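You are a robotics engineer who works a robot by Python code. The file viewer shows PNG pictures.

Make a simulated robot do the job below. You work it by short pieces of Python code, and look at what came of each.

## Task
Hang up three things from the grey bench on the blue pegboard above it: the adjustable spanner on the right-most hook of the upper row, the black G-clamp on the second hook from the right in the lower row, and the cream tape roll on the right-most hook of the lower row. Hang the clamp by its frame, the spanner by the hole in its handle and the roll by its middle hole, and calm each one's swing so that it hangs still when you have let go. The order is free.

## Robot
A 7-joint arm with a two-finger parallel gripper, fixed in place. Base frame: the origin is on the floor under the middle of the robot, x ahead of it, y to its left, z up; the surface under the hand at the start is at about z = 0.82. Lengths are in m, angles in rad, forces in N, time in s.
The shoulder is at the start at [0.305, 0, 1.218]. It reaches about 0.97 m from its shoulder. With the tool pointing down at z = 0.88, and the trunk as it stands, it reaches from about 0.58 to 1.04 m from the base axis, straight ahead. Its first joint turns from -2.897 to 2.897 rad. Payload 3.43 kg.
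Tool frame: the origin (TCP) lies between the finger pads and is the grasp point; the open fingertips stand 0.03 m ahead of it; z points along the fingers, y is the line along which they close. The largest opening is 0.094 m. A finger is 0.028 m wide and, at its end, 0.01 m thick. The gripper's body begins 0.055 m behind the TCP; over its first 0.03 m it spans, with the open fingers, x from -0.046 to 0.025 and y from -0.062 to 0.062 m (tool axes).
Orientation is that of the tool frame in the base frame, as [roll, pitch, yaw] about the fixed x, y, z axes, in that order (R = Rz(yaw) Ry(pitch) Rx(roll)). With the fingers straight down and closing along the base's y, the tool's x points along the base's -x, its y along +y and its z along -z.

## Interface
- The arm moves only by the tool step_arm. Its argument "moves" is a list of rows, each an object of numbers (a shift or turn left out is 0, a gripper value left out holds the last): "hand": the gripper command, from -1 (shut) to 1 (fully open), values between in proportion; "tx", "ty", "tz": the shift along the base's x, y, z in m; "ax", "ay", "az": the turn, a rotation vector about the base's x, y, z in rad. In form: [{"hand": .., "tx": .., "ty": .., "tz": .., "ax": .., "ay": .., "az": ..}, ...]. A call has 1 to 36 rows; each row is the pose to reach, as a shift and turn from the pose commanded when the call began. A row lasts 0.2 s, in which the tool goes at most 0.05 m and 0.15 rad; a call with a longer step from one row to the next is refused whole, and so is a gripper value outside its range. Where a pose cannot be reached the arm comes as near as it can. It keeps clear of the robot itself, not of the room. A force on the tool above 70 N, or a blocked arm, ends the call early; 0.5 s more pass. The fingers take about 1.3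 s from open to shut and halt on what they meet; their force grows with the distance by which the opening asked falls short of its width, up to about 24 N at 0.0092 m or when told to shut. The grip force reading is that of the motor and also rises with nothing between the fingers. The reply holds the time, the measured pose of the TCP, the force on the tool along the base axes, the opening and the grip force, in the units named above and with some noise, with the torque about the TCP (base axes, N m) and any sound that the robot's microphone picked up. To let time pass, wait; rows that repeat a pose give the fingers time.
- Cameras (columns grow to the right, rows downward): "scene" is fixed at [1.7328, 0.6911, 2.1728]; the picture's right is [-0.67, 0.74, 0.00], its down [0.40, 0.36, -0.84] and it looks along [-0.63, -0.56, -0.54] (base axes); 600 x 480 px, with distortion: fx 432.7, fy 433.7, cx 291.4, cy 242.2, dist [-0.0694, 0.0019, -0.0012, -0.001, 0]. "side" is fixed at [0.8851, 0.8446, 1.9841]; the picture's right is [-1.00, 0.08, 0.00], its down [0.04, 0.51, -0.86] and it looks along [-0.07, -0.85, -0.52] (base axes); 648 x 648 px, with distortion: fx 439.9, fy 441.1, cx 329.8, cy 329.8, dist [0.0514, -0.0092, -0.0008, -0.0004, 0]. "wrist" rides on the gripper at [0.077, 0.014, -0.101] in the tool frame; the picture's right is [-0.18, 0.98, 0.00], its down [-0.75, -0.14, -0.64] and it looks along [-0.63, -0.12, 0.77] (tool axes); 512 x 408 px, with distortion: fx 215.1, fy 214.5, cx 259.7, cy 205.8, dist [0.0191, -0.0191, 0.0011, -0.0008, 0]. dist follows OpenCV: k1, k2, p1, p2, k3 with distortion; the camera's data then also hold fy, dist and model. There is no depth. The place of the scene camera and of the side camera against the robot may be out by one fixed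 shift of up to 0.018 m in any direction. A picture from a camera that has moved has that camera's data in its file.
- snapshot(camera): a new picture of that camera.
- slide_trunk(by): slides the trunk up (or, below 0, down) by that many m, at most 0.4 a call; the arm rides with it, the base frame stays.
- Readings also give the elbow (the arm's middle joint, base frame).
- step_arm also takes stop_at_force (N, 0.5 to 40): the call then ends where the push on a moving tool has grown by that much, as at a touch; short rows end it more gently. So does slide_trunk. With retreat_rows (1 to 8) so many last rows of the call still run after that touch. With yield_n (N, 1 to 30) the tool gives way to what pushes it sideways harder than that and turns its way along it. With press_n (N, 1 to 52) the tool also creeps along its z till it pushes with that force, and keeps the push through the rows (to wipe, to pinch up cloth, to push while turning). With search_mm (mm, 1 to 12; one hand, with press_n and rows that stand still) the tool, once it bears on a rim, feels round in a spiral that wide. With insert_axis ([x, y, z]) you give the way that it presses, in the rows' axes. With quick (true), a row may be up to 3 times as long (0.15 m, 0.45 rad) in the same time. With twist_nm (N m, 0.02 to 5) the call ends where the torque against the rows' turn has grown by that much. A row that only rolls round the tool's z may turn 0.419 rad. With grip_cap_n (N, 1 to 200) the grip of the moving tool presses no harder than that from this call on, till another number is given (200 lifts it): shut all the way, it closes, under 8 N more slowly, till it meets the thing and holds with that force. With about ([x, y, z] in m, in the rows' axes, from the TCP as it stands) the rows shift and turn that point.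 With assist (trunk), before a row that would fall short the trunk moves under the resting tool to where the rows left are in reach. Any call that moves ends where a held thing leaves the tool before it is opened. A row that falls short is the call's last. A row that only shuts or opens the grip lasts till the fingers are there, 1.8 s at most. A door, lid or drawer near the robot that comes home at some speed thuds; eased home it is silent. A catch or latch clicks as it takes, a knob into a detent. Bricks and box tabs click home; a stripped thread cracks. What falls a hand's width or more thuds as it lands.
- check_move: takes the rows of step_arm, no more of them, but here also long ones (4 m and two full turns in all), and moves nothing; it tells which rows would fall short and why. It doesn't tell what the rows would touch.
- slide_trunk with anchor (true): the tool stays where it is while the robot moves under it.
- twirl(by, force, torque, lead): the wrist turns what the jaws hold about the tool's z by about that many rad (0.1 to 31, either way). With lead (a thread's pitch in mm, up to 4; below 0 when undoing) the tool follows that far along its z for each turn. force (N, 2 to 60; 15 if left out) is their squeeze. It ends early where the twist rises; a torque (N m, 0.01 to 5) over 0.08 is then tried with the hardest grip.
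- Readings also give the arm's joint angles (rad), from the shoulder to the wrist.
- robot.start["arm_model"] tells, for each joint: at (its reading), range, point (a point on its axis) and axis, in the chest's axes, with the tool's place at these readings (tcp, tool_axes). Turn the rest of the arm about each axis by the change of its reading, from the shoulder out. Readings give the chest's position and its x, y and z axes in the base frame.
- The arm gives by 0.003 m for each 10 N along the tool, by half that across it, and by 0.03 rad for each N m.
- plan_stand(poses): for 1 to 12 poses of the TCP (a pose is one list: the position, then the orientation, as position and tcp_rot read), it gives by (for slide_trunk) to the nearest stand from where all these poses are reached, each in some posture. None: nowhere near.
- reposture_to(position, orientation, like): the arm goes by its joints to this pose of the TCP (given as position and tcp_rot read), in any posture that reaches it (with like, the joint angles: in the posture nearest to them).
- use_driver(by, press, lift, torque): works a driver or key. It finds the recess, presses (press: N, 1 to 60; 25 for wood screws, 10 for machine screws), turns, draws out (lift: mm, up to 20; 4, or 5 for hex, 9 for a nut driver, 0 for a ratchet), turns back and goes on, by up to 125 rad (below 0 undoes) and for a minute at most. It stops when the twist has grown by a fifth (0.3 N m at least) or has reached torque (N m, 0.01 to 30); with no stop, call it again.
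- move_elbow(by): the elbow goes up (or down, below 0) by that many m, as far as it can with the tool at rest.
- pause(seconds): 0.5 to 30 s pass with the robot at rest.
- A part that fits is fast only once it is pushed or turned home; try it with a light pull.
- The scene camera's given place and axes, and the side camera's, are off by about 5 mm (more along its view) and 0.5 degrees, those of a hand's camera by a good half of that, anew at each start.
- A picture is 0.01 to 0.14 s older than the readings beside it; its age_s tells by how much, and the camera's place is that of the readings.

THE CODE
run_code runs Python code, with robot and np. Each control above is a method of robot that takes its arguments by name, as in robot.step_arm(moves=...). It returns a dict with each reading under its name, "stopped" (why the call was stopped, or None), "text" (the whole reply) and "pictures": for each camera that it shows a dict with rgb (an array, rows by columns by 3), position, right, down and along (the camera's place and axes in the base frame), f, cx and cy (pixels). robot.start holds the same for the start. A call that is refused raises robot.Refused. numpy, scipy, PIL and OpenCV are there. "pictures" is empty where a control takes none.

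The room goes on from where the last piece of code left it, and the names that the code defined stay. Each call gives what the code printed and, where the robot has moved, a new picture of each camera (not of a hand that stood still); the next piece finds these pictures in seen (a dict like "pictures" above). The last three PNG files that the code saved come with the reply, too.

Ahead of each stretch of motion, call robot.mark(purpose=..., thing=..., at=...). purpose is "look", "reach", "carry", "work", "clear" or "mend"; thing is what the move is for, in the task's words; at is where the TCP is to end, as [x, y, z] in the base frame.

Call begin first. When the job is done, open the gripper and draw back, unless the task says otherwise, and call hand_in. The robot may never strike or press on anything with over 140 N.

Request:
begin()

```text
The code runs in /workdir/runs/start0.
time_s: 0.0
position: [0.95, -0.135, 1.3545]
tcp_rot: [-3.141, -0.001, 3.141]
wrist_force: [0.4, -0.5, -0.1]
ft_torque: [-0.01, -0.01, 0.0]
gripper_width: 0.0939
gripper_force: 0.0
joint angles: [0.576, 2.033, -1.422, 0.702, 1.778, -2.011, 0.206]
elbow: [0.6273, -0.1615, 1.4019]
trunk travel left (down, up): [-0.333, 0.157]
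chest position: [0.3067, -0.0003, 1.2167]
chest axes: [[1.0, 0.0, -0.0017], [0.0, 1.0, 0.0002], [0.0017, -0.0002, 1.0]]
at 0 s; pictures: scene, wrist, side
```

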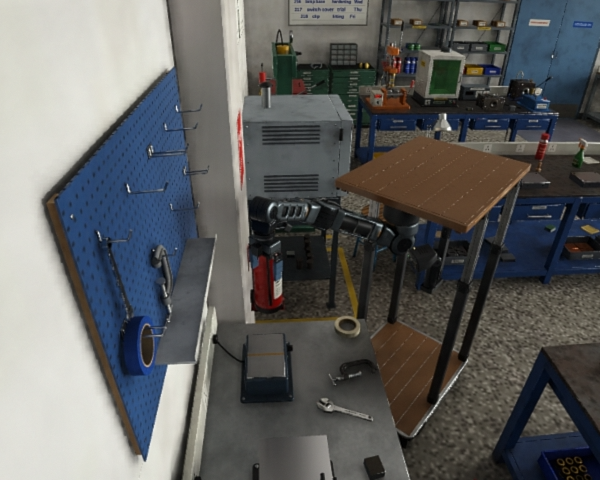

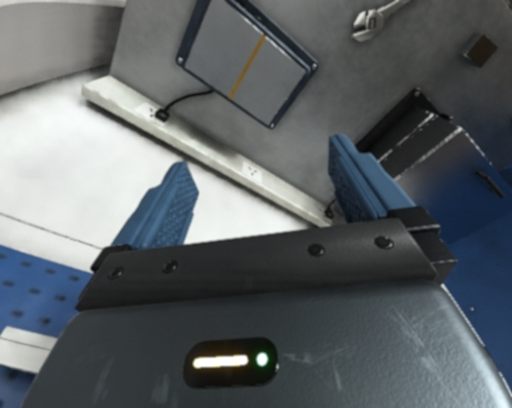

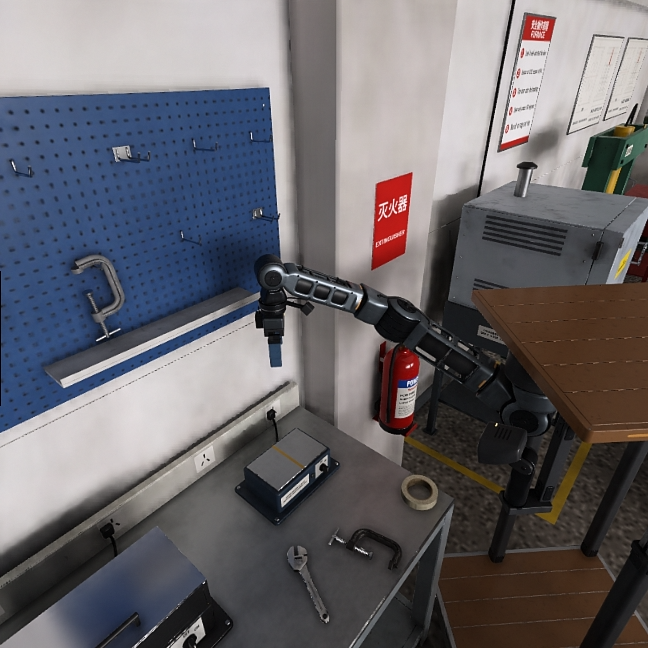

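```python
import cv2, json
from PIL import Image
s=robot.start
for k,v in s.items():
    if k!='pictures': print(k, v)
for c,p in s['pictures'].items():
    print(c,{k:v for k,v in p.items() if k!='rgb'})
def crop(p,x0,y0,x1,y1,sc,name,grid=True):
    im=p['rgb'] if isinstance(p,dict) else p
    c=cv2.resize(np.ascontiguousarray(im[y0:y1,x0:x1]),None,fx=sc,fy=sc,interpolation=cv2.INTER_CUBIC)
    c=np.ascontiguousarray(np.clip(c,0,255).astype(np.uint8))
    if grid:
        st=10 if sc>=5 else (20 if sc>=3 else 50)
        for x in range((x0//st+1)*st,x1,st):
            X=int((x-x0+0.5)*sc); cv2.line(c,(X,0),(X,8),(255,255,0),1); cv2.putText(c,str(x),(X-12,20),cv2.FONT_HERSHEY_SIMPLEX,0.35,(255,255,0),1)
        for y in range((y0//st+1)*st,y1,st):
            Y=int((y-y0+0.5)*sc); cv2.line(c,(0,Y),(8,Y),(255,255,0),1); cv2.putText(c,str(y),(10,Y+4),cv2.FONT_HERSHEY_SIMPLEX,0.35,(255,255,0),1)
    Image.fromarray(c).save(name)
    return c
P0=s['pictures']
crop(P0['side'],150,100,310,260,6,'a.png')
crop(P0['side'],270,460,460,640,5,'b.png')
crop(P0['scene'],110,80,240,240,6,'c.png')
```

```text
stopped None
text time_s: 0.0
position: [0.95, -0.135, 1.3545]
tcp_rot: [-3.141, -0.001, 3.141]
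wrist_force: [0.4, -0.5, -0.1]
ft_torque: [-0.01, -0.01, 0.0]
gripper_width: 0.0939
gripper_force: 0.0
joint angles: [0.576, 2.033, -1.422, 0.702, 1.778, -2.011, 0.206]
elbow: [0.6273, -0.1615, 1.4019]
trunk travel left (down, up): [-0.333, 0.157]
chest position: [0.3067, -0.0003, 1.2167]
chest axes: [[1.0, 0.0, -0.0017], [0.0, 1.0, 0.0002], [0.0017, -0.0002, 1.0]]
time_s 0.0
position [0.95, -0.135, 1.3545]
tcp_rot [-3.141, -0.001, 3.141]
wrist_force [0.4, -0.5, -0.1]
ft_torque [-0.01, -0.01, 0.0]
gripper_width 0.0939
gripper_force 0.0
joint angles [0.576, 2.033, -1.422, 0.702, 1.778, -2.011, 0.206]
elbow [0.6273, -0.1615, 1.4019]
trunk travel left (down, up) [-0.333, 0.157]
chest position [0.3067, -0.0003, 1.2167]
chest axes [[1.0, 0.0, -0.0017], [0.0, 1.0, 0.0002], [0.0017, -0.0002, 1.0]]
arm_model {'at': [0.57613, 2.03278, -1.42192, 0.70127, 1.77797, -2.01027, 0.20682], 'range': [[-2.86234, 2.86234], [-1.46608, 2.16421], [-2.56563, 2.56563], [0.03491, 2.56563], [-2.86234, 2.86234], [-2.00713, 2.00713], [-3.00197, 3.00197]], 'point': [[-0.0023, 0.0003, 0.1014], [-0.0021, 0.0003, 0.0014], [0.0885, -0.0586, 0.0554], [0.3188, -0.1624, 0.1867], [0.4244, -0.1792, 0.2428], [0.6393, -0.1341, 0.3467], [0.6395, -0.1341, 0.2767]], 'axis': [[0.0017, -0.0002, -1.0], [-0.5448, -0.8386, -0.0007], [0.7499, -0.4876, 0.447], [-0.4519, 0.116, 0.8845], [0.8847, 0.1857, 0.4276], [0.2051, -0.9787, 0.0006], [0.0025, -0.0001, -1.0]], 'slides': [False, False, False, False, False, False, False], 'tcp': [0.6398, -0.1342, 0.1417], 'tool_axes': [[-1.0, 0.0002, -0.0025], [0.0002, 1.0, -0.0001], [0.0025, -0.0001, -1.0]]}
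scene {'position': array([1.7328, 0.6911, 2.1728]), 'right': array([-0.6687,  0.7435,  0.    ]), 'down': array([ 0.4021,  0.3617, -0.8411]), 'along': array([-0.6254, -0.5625, -0.5409]), 'f': 432.7, 'cx': 291.4, 'cy': 242.2, 'fy': 433.7, 'dist': array([-0.0694,  0.0019, -0.0012, -0.001 ,  0.    ]), 'model': 'radial', 'age_s': 0.041}
wrist {'position': array([ 0.8729, -0.1201,  1.4565]), 'right': array([ 0.1832,  0.9831, -0.0014]), 'down': array([ 0.7549, -0.1397,  0.6408]), 'along': array([ 0.6298, -0.1185, -0.7677]), 'f': 215.1, 'cx': 259.7, 'cy': 205.8, 'fy': 214.5, 'dist': array([ 0.0191, -0.0191,  0.0011, -0.0008,  0.    ]), 'model': 'radial', 'age_s': 0.031}
side {'position': array([0.8851, 0.8446, 1.9841]), 'right': array([-0.9964,  0.0849,  0.    ]), 'down': array([ 0.0437,  0.5132, -0.8571]), 'along': array([-0.0728, -0.854 , -0.5151]), 'f': 439.9, 'cx': 329.8, 'cy': 329.8, 'fy': 441.1, 'dist': array([ 0.0514, -0.0092, -0.0008, -0.0004,  0.    ]), 'model': 'radial', 'age_s': 0.057}
at 0 s; pictures: a.png, b.png, c.png
```

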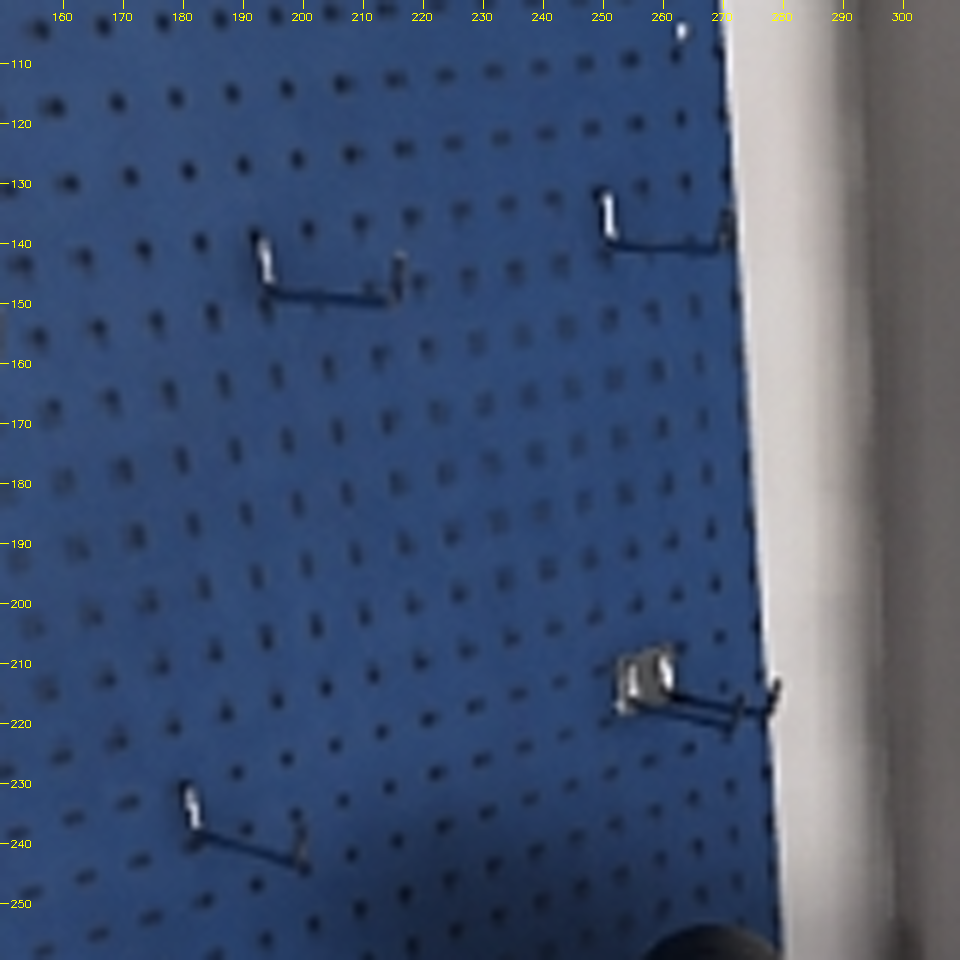

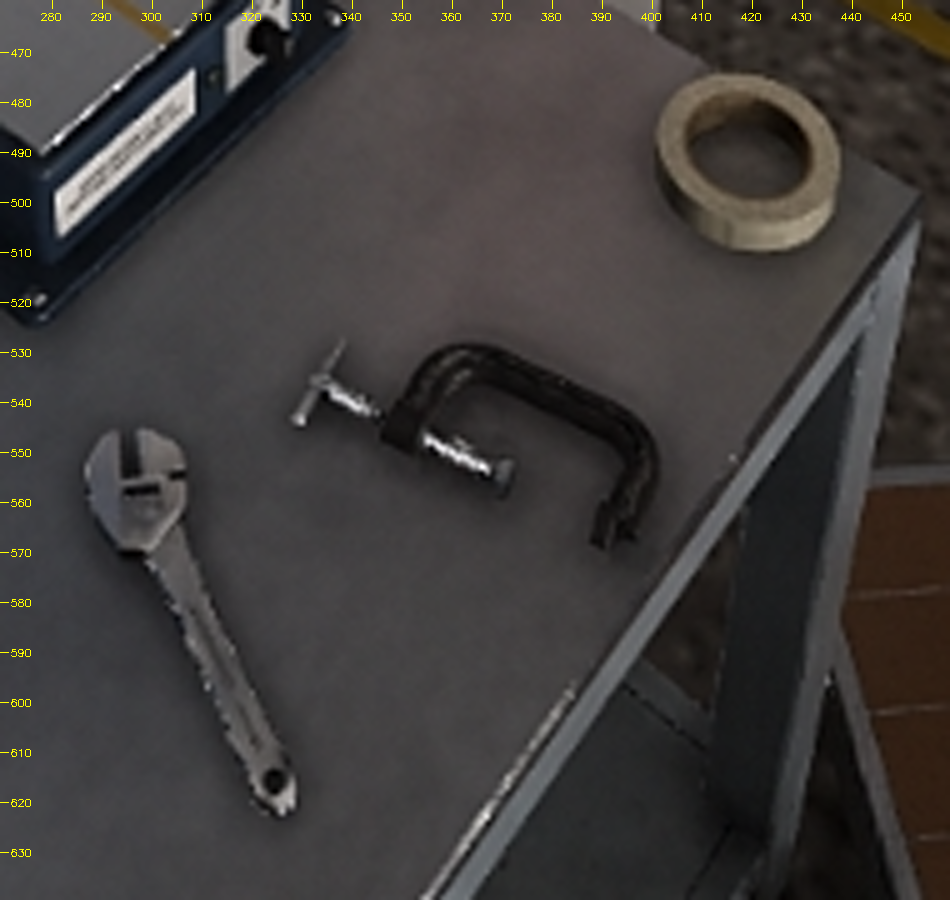

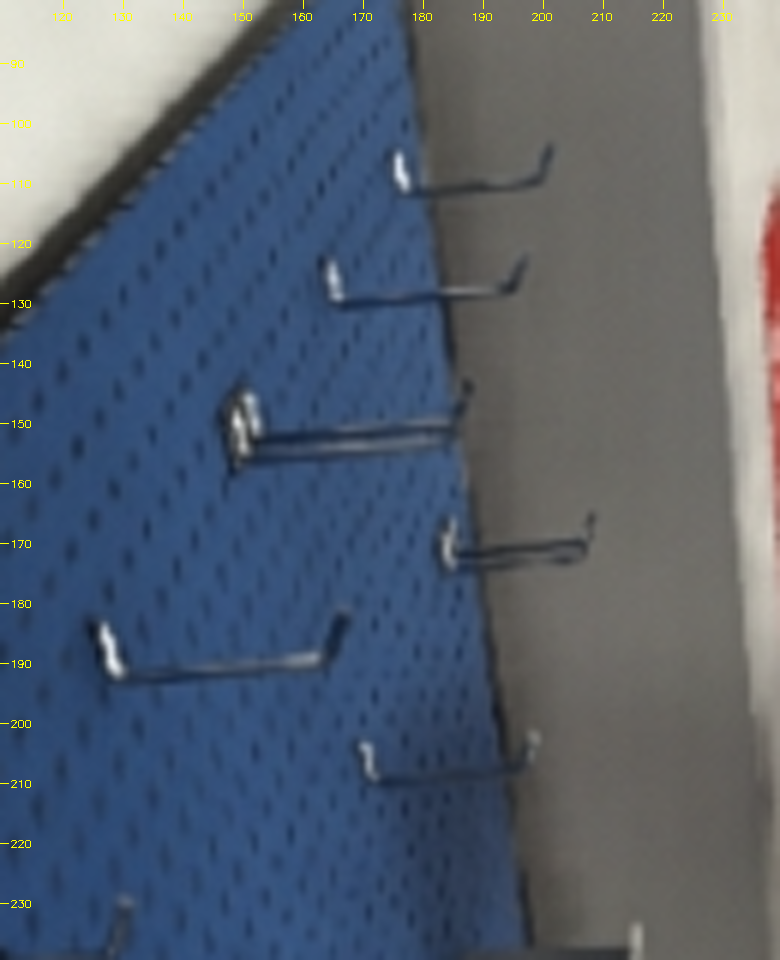

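```python
def K(p): return np.array([[p['f'],0,p['cx']],[0,p['fy'],p['cy']],[0,0,1.]])
def Rc(p):
    R=np.array([p['right'],p['down'],p['along']],float)
    u,_,vt=np.linalg.svd(R); return u@vt
def ray(p,uv):
    n=cv2.undistortPointsIter(np.array([[uv]],float),K(p),np.array(p['dist'],float),None,None,(3,100,1e-10))[0,0]
    d=Rc(p).T@np.array([n[0],n[1],1.]); return np.array(p['position'],float), d/np.linalg.norm(d)
def proj(p,X):
    X=np.atleast_2d(np.array(X,float))
    Xc=(X-np.array(p['position']))@Rc(p).T
    uv,_=cv2.projectPoints(Xc,np.zeros(3),np.zeros(3),K(p),np.array(p['dist'],float))
    return uv[:,0,:]
def tri(*obs):
    A=np.zeros((3,3));b=np.zeros(3);rs=[]
    for p,uv in obs:
        o,d=ray(p,uv);M=np.eye(3)-np.outer(d,d);A+=M;b+=M@o;rs.append((o,M))
    X=np.linalg.solve(A,b)
    return X,[float(np.linalg.norm(M@(X-o))) for o,M in rs]
def onz(p,uv,z):
    o,d=ray(p,uv); return o+d*(z-o[2])/d[2]
def avg(cam,n=8):
    ps=[]
    for i in range(n):
        r=robot.snapshot(camera=cam); ps.append(r['pictures'][cam])
    q=dict(ps[-1]); q['rgb']=np.mean([p['rgb'].astype(np.float32) for p in ps],0)
    for k in ['position','right','down','along']: q[k]=np.mean([p[k] for p in ps],0)
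    return q
np.set_printoptions(precision=4,suppress=True,linewidth=160)
S0=avg('side');C0=avg('scene');W0=avg('wrist')
def gam(p,g=0.6):
    im=p['rgb'] if isinstance(p,dict) else p
    return (255*(np.clip(im,0,255)/255.)**g).astype(np.float32)
crop(gam(S0),0,80,320,440,3,'a.png')
crop(gam(C0),30,60,270,470,2.5,'b.png')
crop(gam(C0),290,300,410,440,7,'c.png')
```

```text
at 0 s; pictures: a.png, b.png, c.png
```

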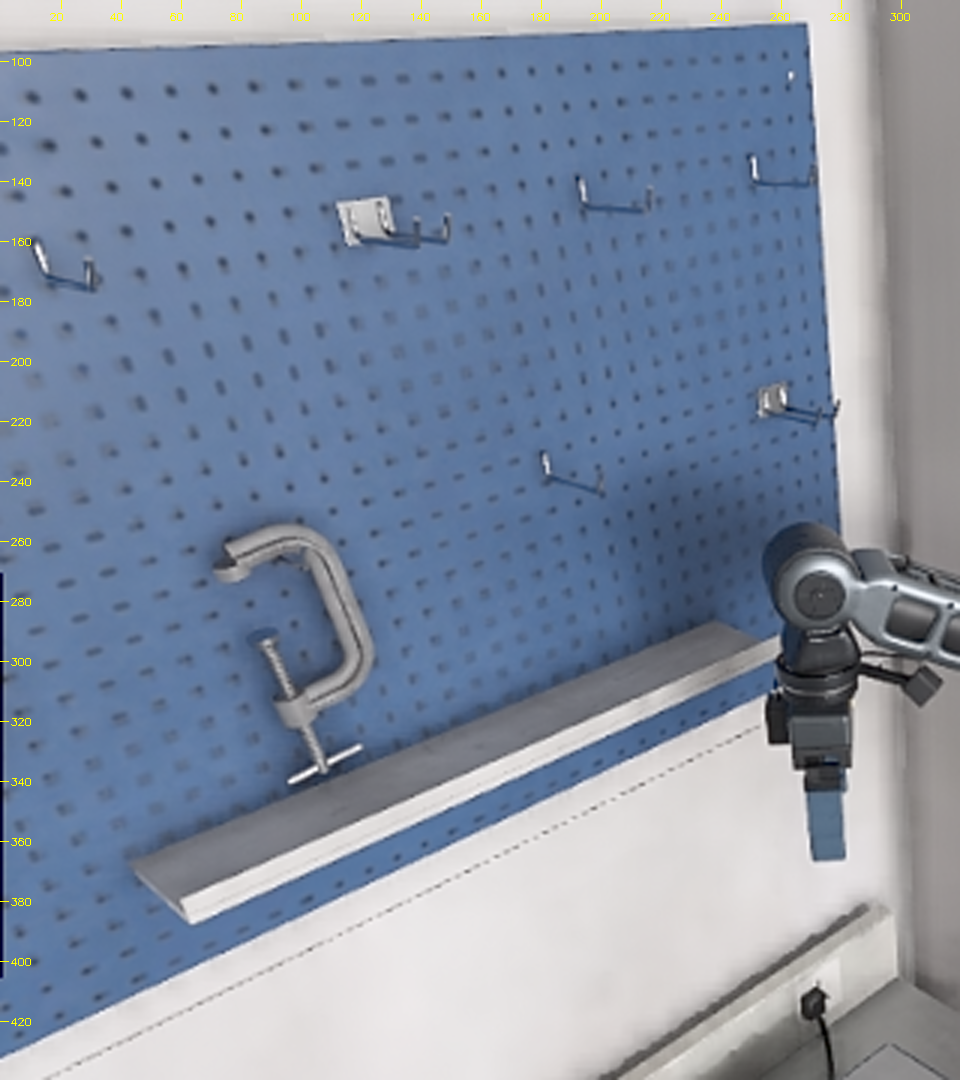

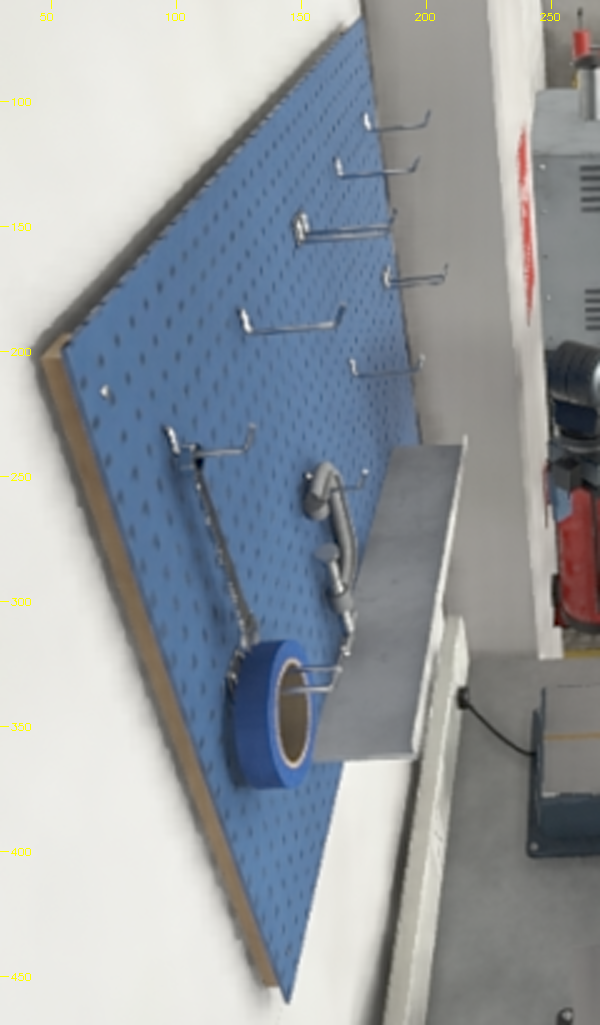

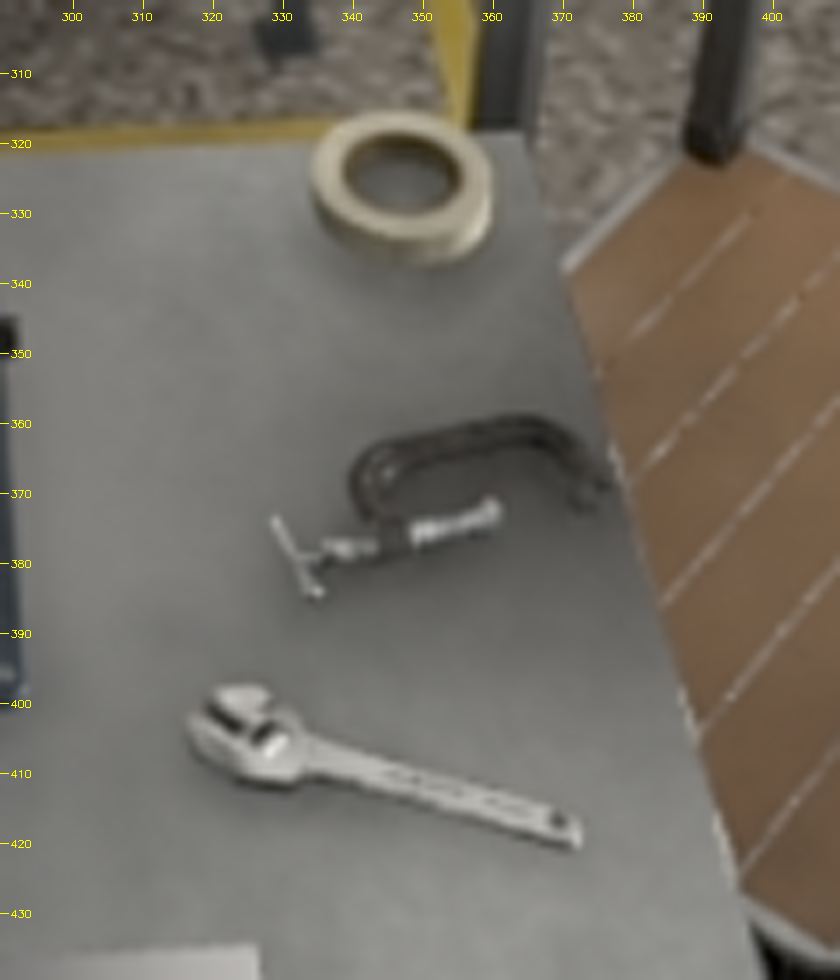

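```python
def multi(items,name):
    ims=[crop(*it,'tmp.jpg') for it in items]
    h=max(i.shape[0] for i in ims)
    ims=[np.pad(i,((0,h-i.shape[0]),(0,6),(0,0))) for i in ims]
    Image.fromarray(np.hstack(ims)).save(name)
multi([(gam(S0,.8),240,120,280,155,14),(gam(C0,.8),168,90,208,125,14)],'a.png')
multi([(gam(S0,.8),170,220,210,255,14),(gam(C0,.8),164,190,204,225,14)],'b.png')
multi([(gam(S0,.8),246,198,286,233,14),(gam(C0,.8),176,153,216,188,14)],'c.png')
```

```text
at 0 s; pictures: a.png, b.png, c.png
```

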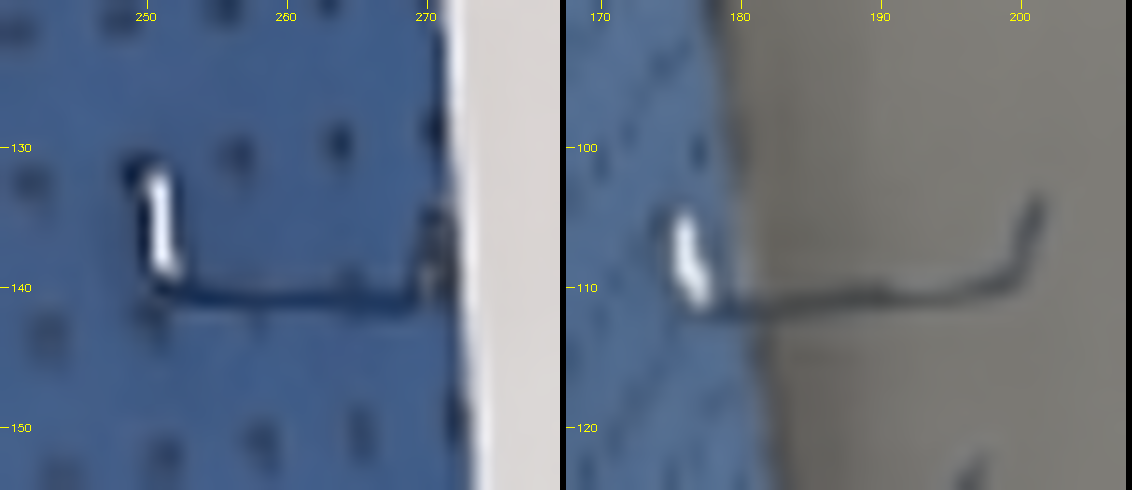

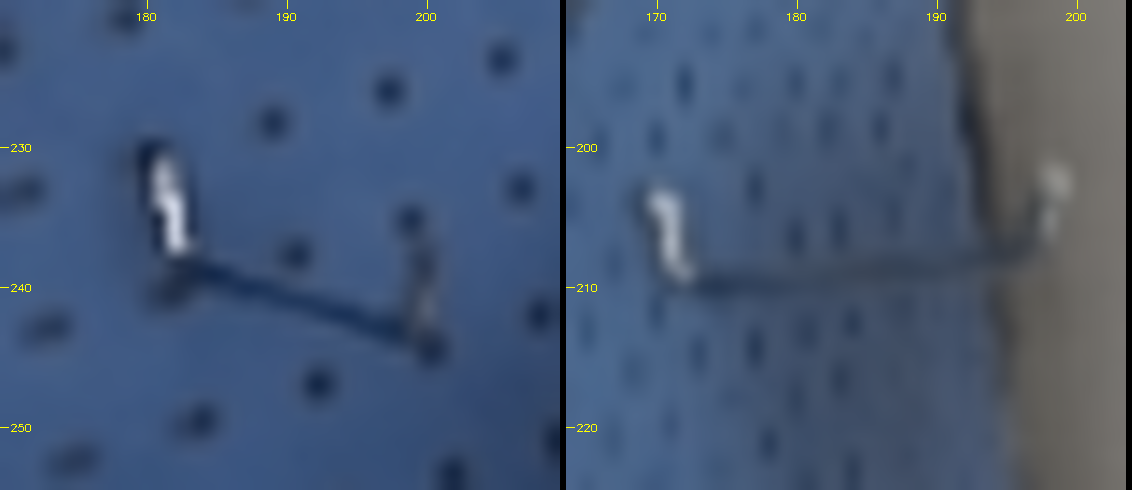

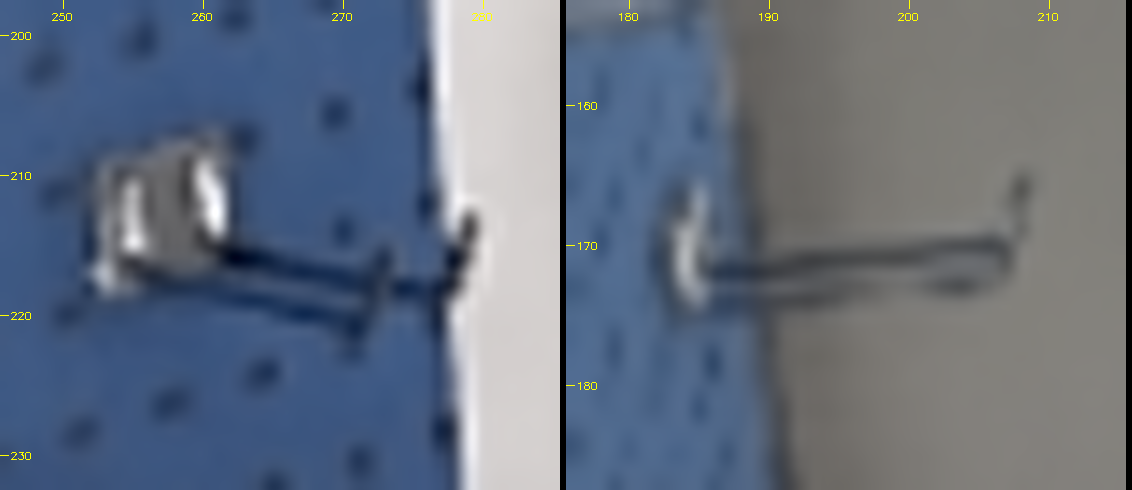

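```python
pairs={
'A_top':((250.6,131.8),(175.8,104.6)),'A_root':((251.6,140.0),(177.2,111.6)),'A_bend':((269.6,141.2),(199.5,109.7)),'A_tip':((270.9,134.5),(201.3,103.7)),
'B_top':((180.9,230.5),(170.4,203.3)),'B_root':((182.3,238.2),(171.7,209.7)),'B_bend':((199.5,243.4),(197.0,207.6)),'B_tip':((199.8,237.0),(198.8,201.5)),
'C1_root':((255.2,216.4),(185.0,174.0)),'C1_bend':((271.5,220.6),(206.2,172.3)),'C1_tip':((273.0,215.5),(207.6,167.5)),
'C2_root':((260.8,215.0),(185.2,171.8)),'C2_bend':((277.8,218.4),(206.9,169.9)),'C2_tip':((279.2,213.0),(208.3,165.0)),
'D_root':((194.3,148.2),(165.8,129.7)),'D_bend':((215.6,149.8),(194.8,127.8)),'D_tip':((216.2,142),(197.2,122.3)),
'boardTR':((268.8,87.2),(174.3,66)),
'shelfRb':((238.7,286.3),(187,238)),'shelfLb':((43,367),(154,362)),'shelfLf':((63.5,387),(196,363)),
'span_hole':((324.6,615.6),(369.5,416.8)),'roll':((419.5,488.8),(347,324.5)),
'clT1':((338.5,528),(329,374)),'clT2':((329.5,543.6),(335,384.3)),'clpad':((370.5,554.5),(360,372.5)),'benchcorner':((454,498),(364.3,318.3))}
T={}
for k,(a,b) in pairs.items():
    X,e=tri((S0,a),(C0,b));T[k]=X;print(k,X,np.round(e,4))
crop(gam(W0,.8),256,0,512,204,4,'a.png')
crop(gam(S0,.6),240,245,340,380,7,'b.png')
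crop(gam(C0,.6),230,185,330,300,8,'c.png')
```

```text
A_top [ 0.9862 -0.4523  1.8222] [0.0022 0.0022]
A_root [ 0.9856 -0.4505  1.8018] [0.003 0.003]
A_bend [ 0.9361 -0.4035  1.8054] [0.0029 0.0029]
A_tip [ 0.9311 -0.398   1.8227] [0.0019 0.0019]
B_top [ 1.1671 -0.2689  1.62  ] [0.0023 0.0023]
B_root [ 1.167  -0.2679  1.6003] [0.0024 0.0024]
B_bend [ 1.1159 -0.2188  1.6035] [0.002 0.002]
B_tip [ 1.1113 -0.2131  1.6221] [0.0014 0.0014]
C1_root [ 0.9941 -0.4417  1.6004] [0.0028 0.0028]
C1_bend [ 0.9453 -0.392   1.6035] [0.0016 0.0016]
C1_tip [ 0.9398 -0.389   1.619 ] [0.0013 0.0013]
C2_root [ 0.9792 -0.4616  1.598 ] [0.0032 0.0032]
C2_bend [ 0.9282 -0.41    1.6026] [0.0029 0.0029]
C2_tip [ 0.9231 -0.4063  1.6192] [0.0027 0.0027]
D_root [ 1.1132 -0.3223  1.8031] [0.0018 0.0018]
D_bend [ 1.0558 -0.2691  1.8066] [0.003 0.003]
D_tip [ 1.0512 -0.2614  1.8232] [0.004 0.004]
boardTR [ 0.9326 -0.5142  1.9202] [0.0029 0.0029]
shelfRb [ 1.0577 -0.3864  1.4062] [0.0025 0.0025]
shelfLb [1.4393 0.0013 1.4107] [0.002 0.002]
shelfLf [1.372  0.0693 1.4042] [0.0023 0.0023]
span_hole [0.8485 0.2701 0.8315] [0.0005 0.0005]
roll [ 0.5245 -0.0654  0.8388] [0.0003 0.0003]
clT1 [0.7913 0.0426 0.8316] [0.0004 0.0004]
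clT2 [0.8219 0.0945 0.8412] [0.0001 0.0001]
clpad [0.7136 0.1347 0.8428] [0.0011 0.0011]
benchcorner [ 0.4184 -0.0424  0.8157] [0.0004 0.0004]
at 0 s; pictures: a.png, b.png, c.png
```

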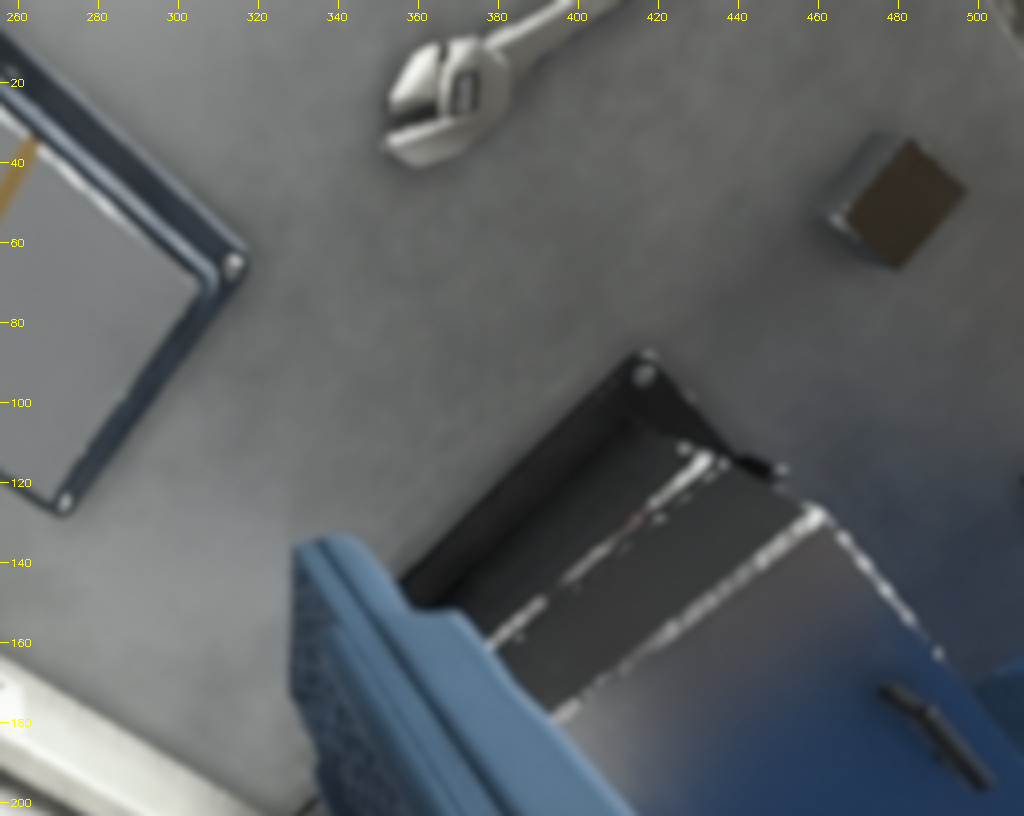

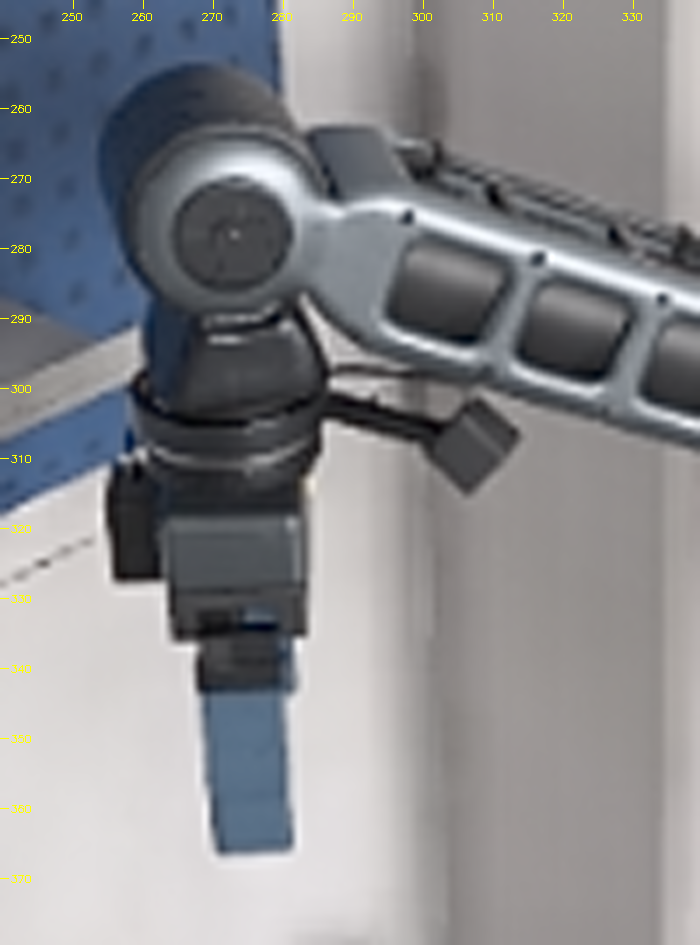

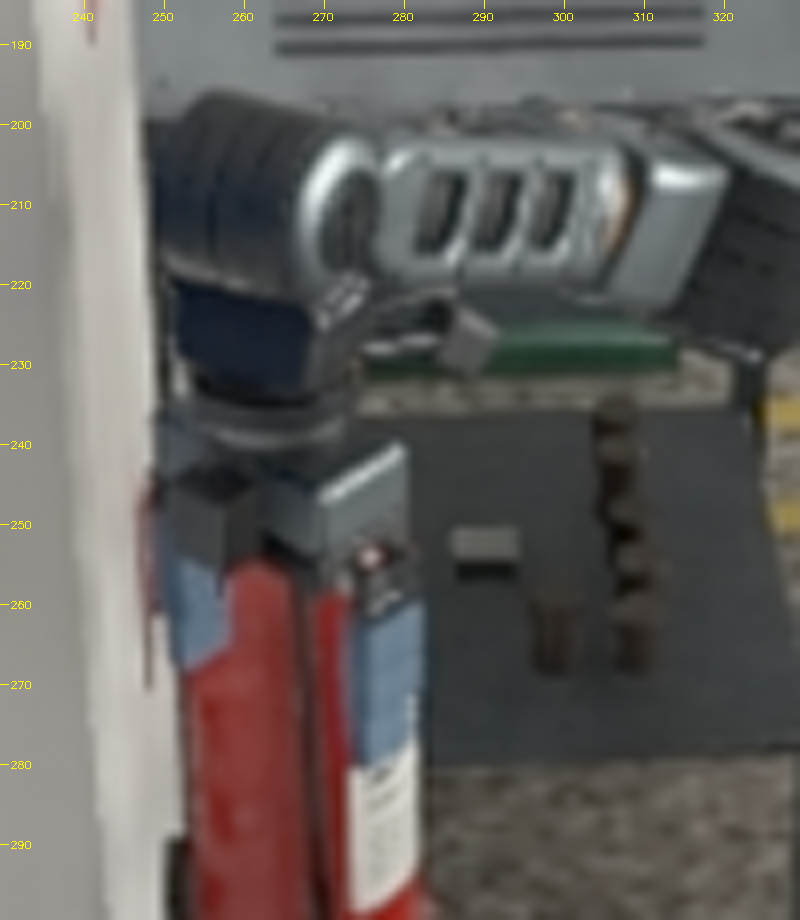

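```python
def rect(p,O,ex,ey,w,h,res,name=None,g=0.7,step=0.02,lab=None):
    # picture of plane O + a*ex + b*ey ; a in w=(a0,a1) to the right, b in h=(b0,b1) upward
    a=np.arange(w[0],w[1],res);b=np.arange(h[1],h[0],-res)
    A,B=np.meshgrid(a,b)
    X=np.array(O)+A[...,None]*np.array(ex)+B[...,None]*np.array(ey)
    Xc=(X.reshape(-1,3)-np.array(p['position']))@Rc(p).T
    x=Xc[:,0]/Xc[:,2];y=Xc[:,1]/Xc[:,2];r2=x*x+y*y;k1,k2,p1,p2,k3=p['dist']
    d=1+k1*r2+k2*r2*r2
    u=p['f']*(x*d+2*p1*x*y+p2*(r2+2*x*x))+p['cx'];v=p['fy']*(y*d+p1*(r2+2*y*y)+2*p2*x*y)+p['cy']
    bad=(Xc[:,2]<0.01)|(r2>3.2);u[bad]=-10;v[bad]=-10
    im=cv2.remap(gam(p,g),u.reshape(A.shape).astype(np.float32),v.reshape(A.shape).astype(np.float32),cv2.INTER_CUBIC)
    im=np.ascontiguousarray(np.clip(im,0,255).astype(np.uint8))
    if step:
        ov=im.copy()
        for t in np.arange(np.ceil(w[0]/step)*step,w[1],step):
            X_=int(round((t-w[0])/res));cv2.line(ov,(X_,0),(X_,im.shape[0]),(255,255,0),1)
        for t in np.arange(np.ceil(h[0]/step)*step,h[1],step):
            Y_=int(round((h[1]-t)/res));cv2.line(ov,(0,Y_),(im.shape[1],Y_),(255,255,0),1)
        im=cv2.addWeighted(im,0.8,ov,0.2,0)
        for t in np.arange(np.ceil(w[0]/step)*step,w[1],step):
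            cv2.putText(im,'%.3f'%t,(int(round((t-w[0])/res))-16,12),cv2.FONT_HERSHEY_SIMPLEX,0.35,(255,255,0),1)
        for t in np.arange(np.ceil(h[0]/step)*step,h[1],step):
            cv2.putText(im,'%.3f'%t,(2,int(round((h[1]-t)/res))+4),cv2.FONT_HERSHEY_SIMPLEX,0.35,(255,255,0),1)
    if name: Image.fromarray(im).save(name)
    return im
EX,EY,EZ=np.eye(3)
rect(S0,[0,0,0.832],EX,EY,(0.60,0.98),(0.0,0.32),0.0004,'a.png')
rect(C0,[0,0,0.832],EX,EY,(0.60,0.98),(0.0,0.32),0.0004,'b.png')
rect(S0,[0,0,0.822],EX,EY,(0.35,1.45),(-0.6,0.45),0.0012,'c.png',step=0.1)
# fingertips check
for c,n in((S0,'side'),(C0,'scene'),(W0,'wrist')):
    print(n)
    for sy in(1,-1):
        for sx in (1,-1):
            print(sx,sy,proj(c,[[0.95+sx*0.014,-0.135+sy*0.057,1.3245],[0.95+sx*0.014,-0.135+sy*0.047,1.3245]]).ravel())
```

```text
side
1 1 [268.1695 367.308  268.3068 365.0182]
-1 1 [279.2339 366.7482 279.287  364.4676]
1 -1 [269.6116 343.1161 269.4952 345.0819]
-1 -1 [279.788  342.6493 279.7436 344.6079]
scene
1 1 [273.2088 282.0404 270.9496 280.7411]
-1 1 [279.262  278.0351 277.0065 276.7682]
1 -1 [248.5075 267.8194 250.5848 269.0166]
-1 -1 [254.5849 264.1617 256.6616 265.3303]
wrist
1 1 [341.3407 175.5059 327.0139 177.6797]
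-1 1 [343.8358 138.185  327.6462 140.9755]
1 -1 [190.3186 198.4043 202.6286 196.5404]
-1 -1 [174.6586 167.1388 188.3272 164.8209]
at 0 s; pictures: a.png, b.png, c.png
```

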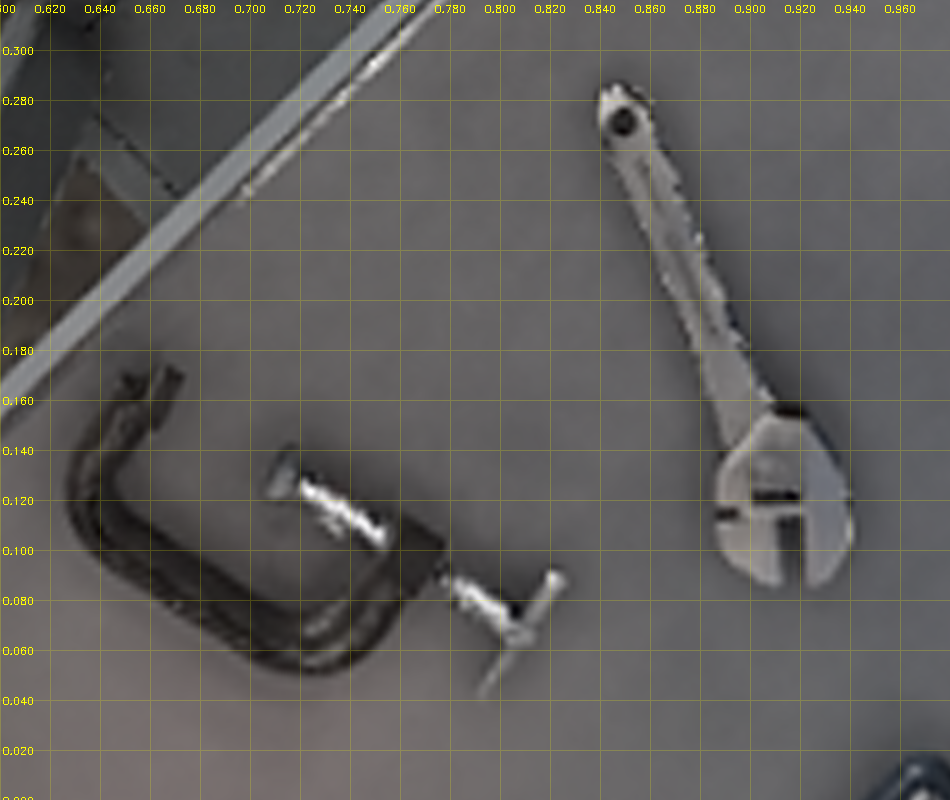

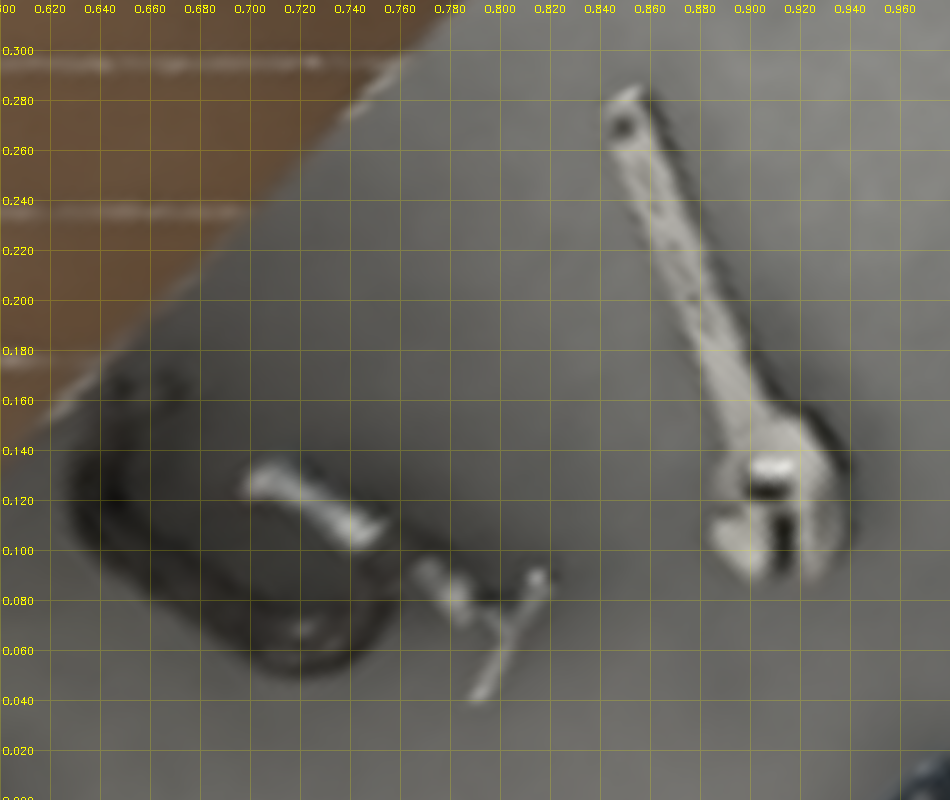

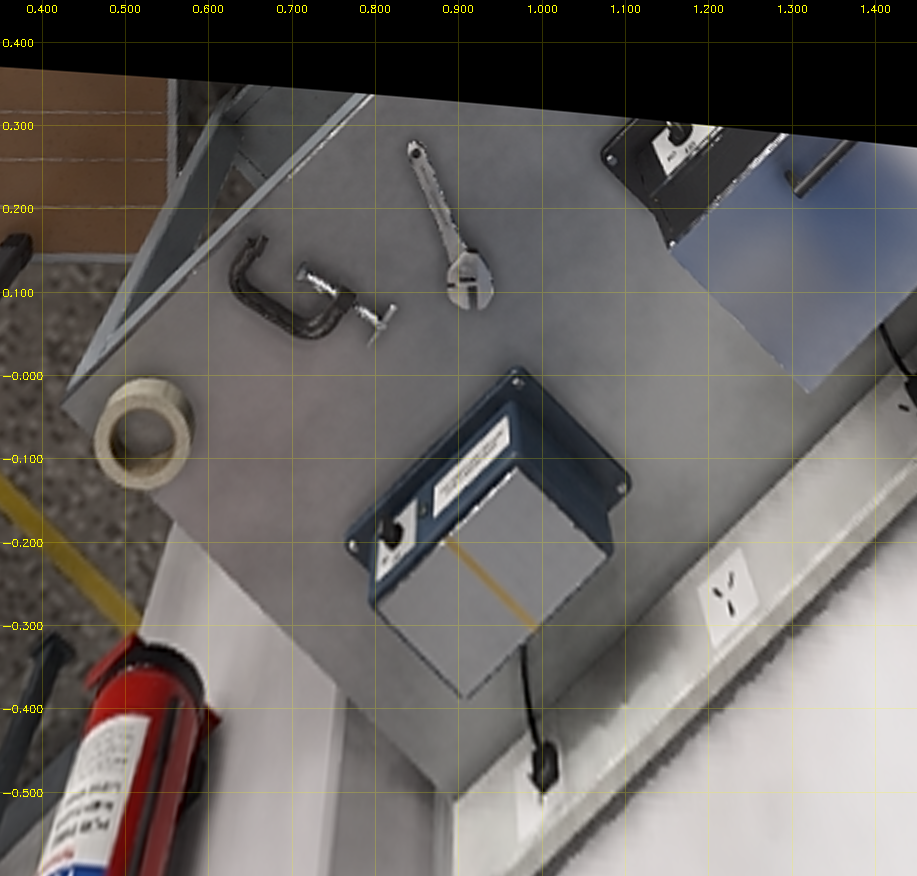

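```python
pts=np.array([T[k] for k in['A_top','A_root','B_top','B_root','C1_root','C2_root','D_root','shelfRb','shelfLb','boardTR']])
c=pts[:,:2].mean(0);_,_,vt=np.linalg.svd(pts[:,:2]-c);U=np.r_[vt[0],0];U*=-np.sign(U[0]);N=np.cross(U,EZ)
print(U,N,np.degrees(np.arctan2(-N[1],-N[0])),(pts-np.r_[c,0])@N)
O=T['A_root']*[1,1,0]-0.003*N
def toB(X): X=np.array(X)-O; return np.array([X@U,X@N,X[...,2]]).T
for k in T: print(k,toB(T[k]))
rect(S0,O,U,EZ,(-0.65,0.12),(1.3,1.95),0.0007,'a.png',step=0.05)
# pillar's vertical edges
def vline(p1,uv1,p2,uv2):
    o1,d1=ray(p1,uv1);o2,d2=ray(p2,uv2)
    t=np.linalg.solve(np.array([d1[:2],-d2[:2]]).T,(o2-o1)[:2]);return o1+t[0]*d1
print('pillar corner',toB(vline(S0,(335,255),C0,(236,195))), vline(S0,(335,255),C0,(236,195)))
crop(gam(S0,.7),260,0,648,648,1.5,'b.png')
crop(gam(C0,.7),160,0,560,480,2,'c.png')
```

```text
[-0.7037 -0.7105 -0.    ] [-0.7105  0.7037  0.    ] -44.7233092096212 [ 0.0008  0.0025  0.0013  0.0021  0.0026 -0.0008  0.002  -0.0037 -0.002  -0.0047]
A_top [0.0008 0.0013 1.8222]
A_root [0.     0.003  1.8018]
A_bend [0.0014 0.0713 1.8054]
A_tip [0.001  0.0786 1.8227]
B_top [-0.2568  0.0018  1.62  ]
B_root [-0.2574  0.0026  1.6003]
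B_bend [-0.2564  0.0734  1.6035]
B_tip [-0.2571  0.0807  1.6221]
C1_root [-0.0123  0.0031  1.6004]
C1_bend [-0.0132  0.0728  1.6035]
C1_tip [-0.0115  0.0788  1.619 ]
C2_root [ 0.0123 -0.0002  1.598 ]
C2_bend [0.0116 0.0723 1.6026]
C2_tip [0.0126 0.0785 1.6192]
D_root [-0.1809  0.0026  1.8031]
D_bend [-0.1783  0.0808  1.8066]
D_tip [-0.1805  0.0894  1.8232]
boardTR [ 0.0825 -0.0042  1.9202]
shelfRb [-0.0963 -0.0031  1.4062]
shelfLb [-0.6403 -0.0015  1.4107]
shelfLf [-0.6413  0.0942  1.4042]
span_hole [-0.4156  0.6074  0.8315]
roll [0.0508 0.6016 0.8388]
clT1 [-0.2136  0.488   0.8316]
clT2 [-0.272   0.5028  0.8412]
clpad [-0.2244  0.6081  0.8428]
benchcorner [0.1091 0.6931 0.8157]
pillar corner [0.1799 0.1481 1.4641] [ 0.7559 -0.4762  1.4641]
at 0 s; pictures: a.png, b.png, c.png
```

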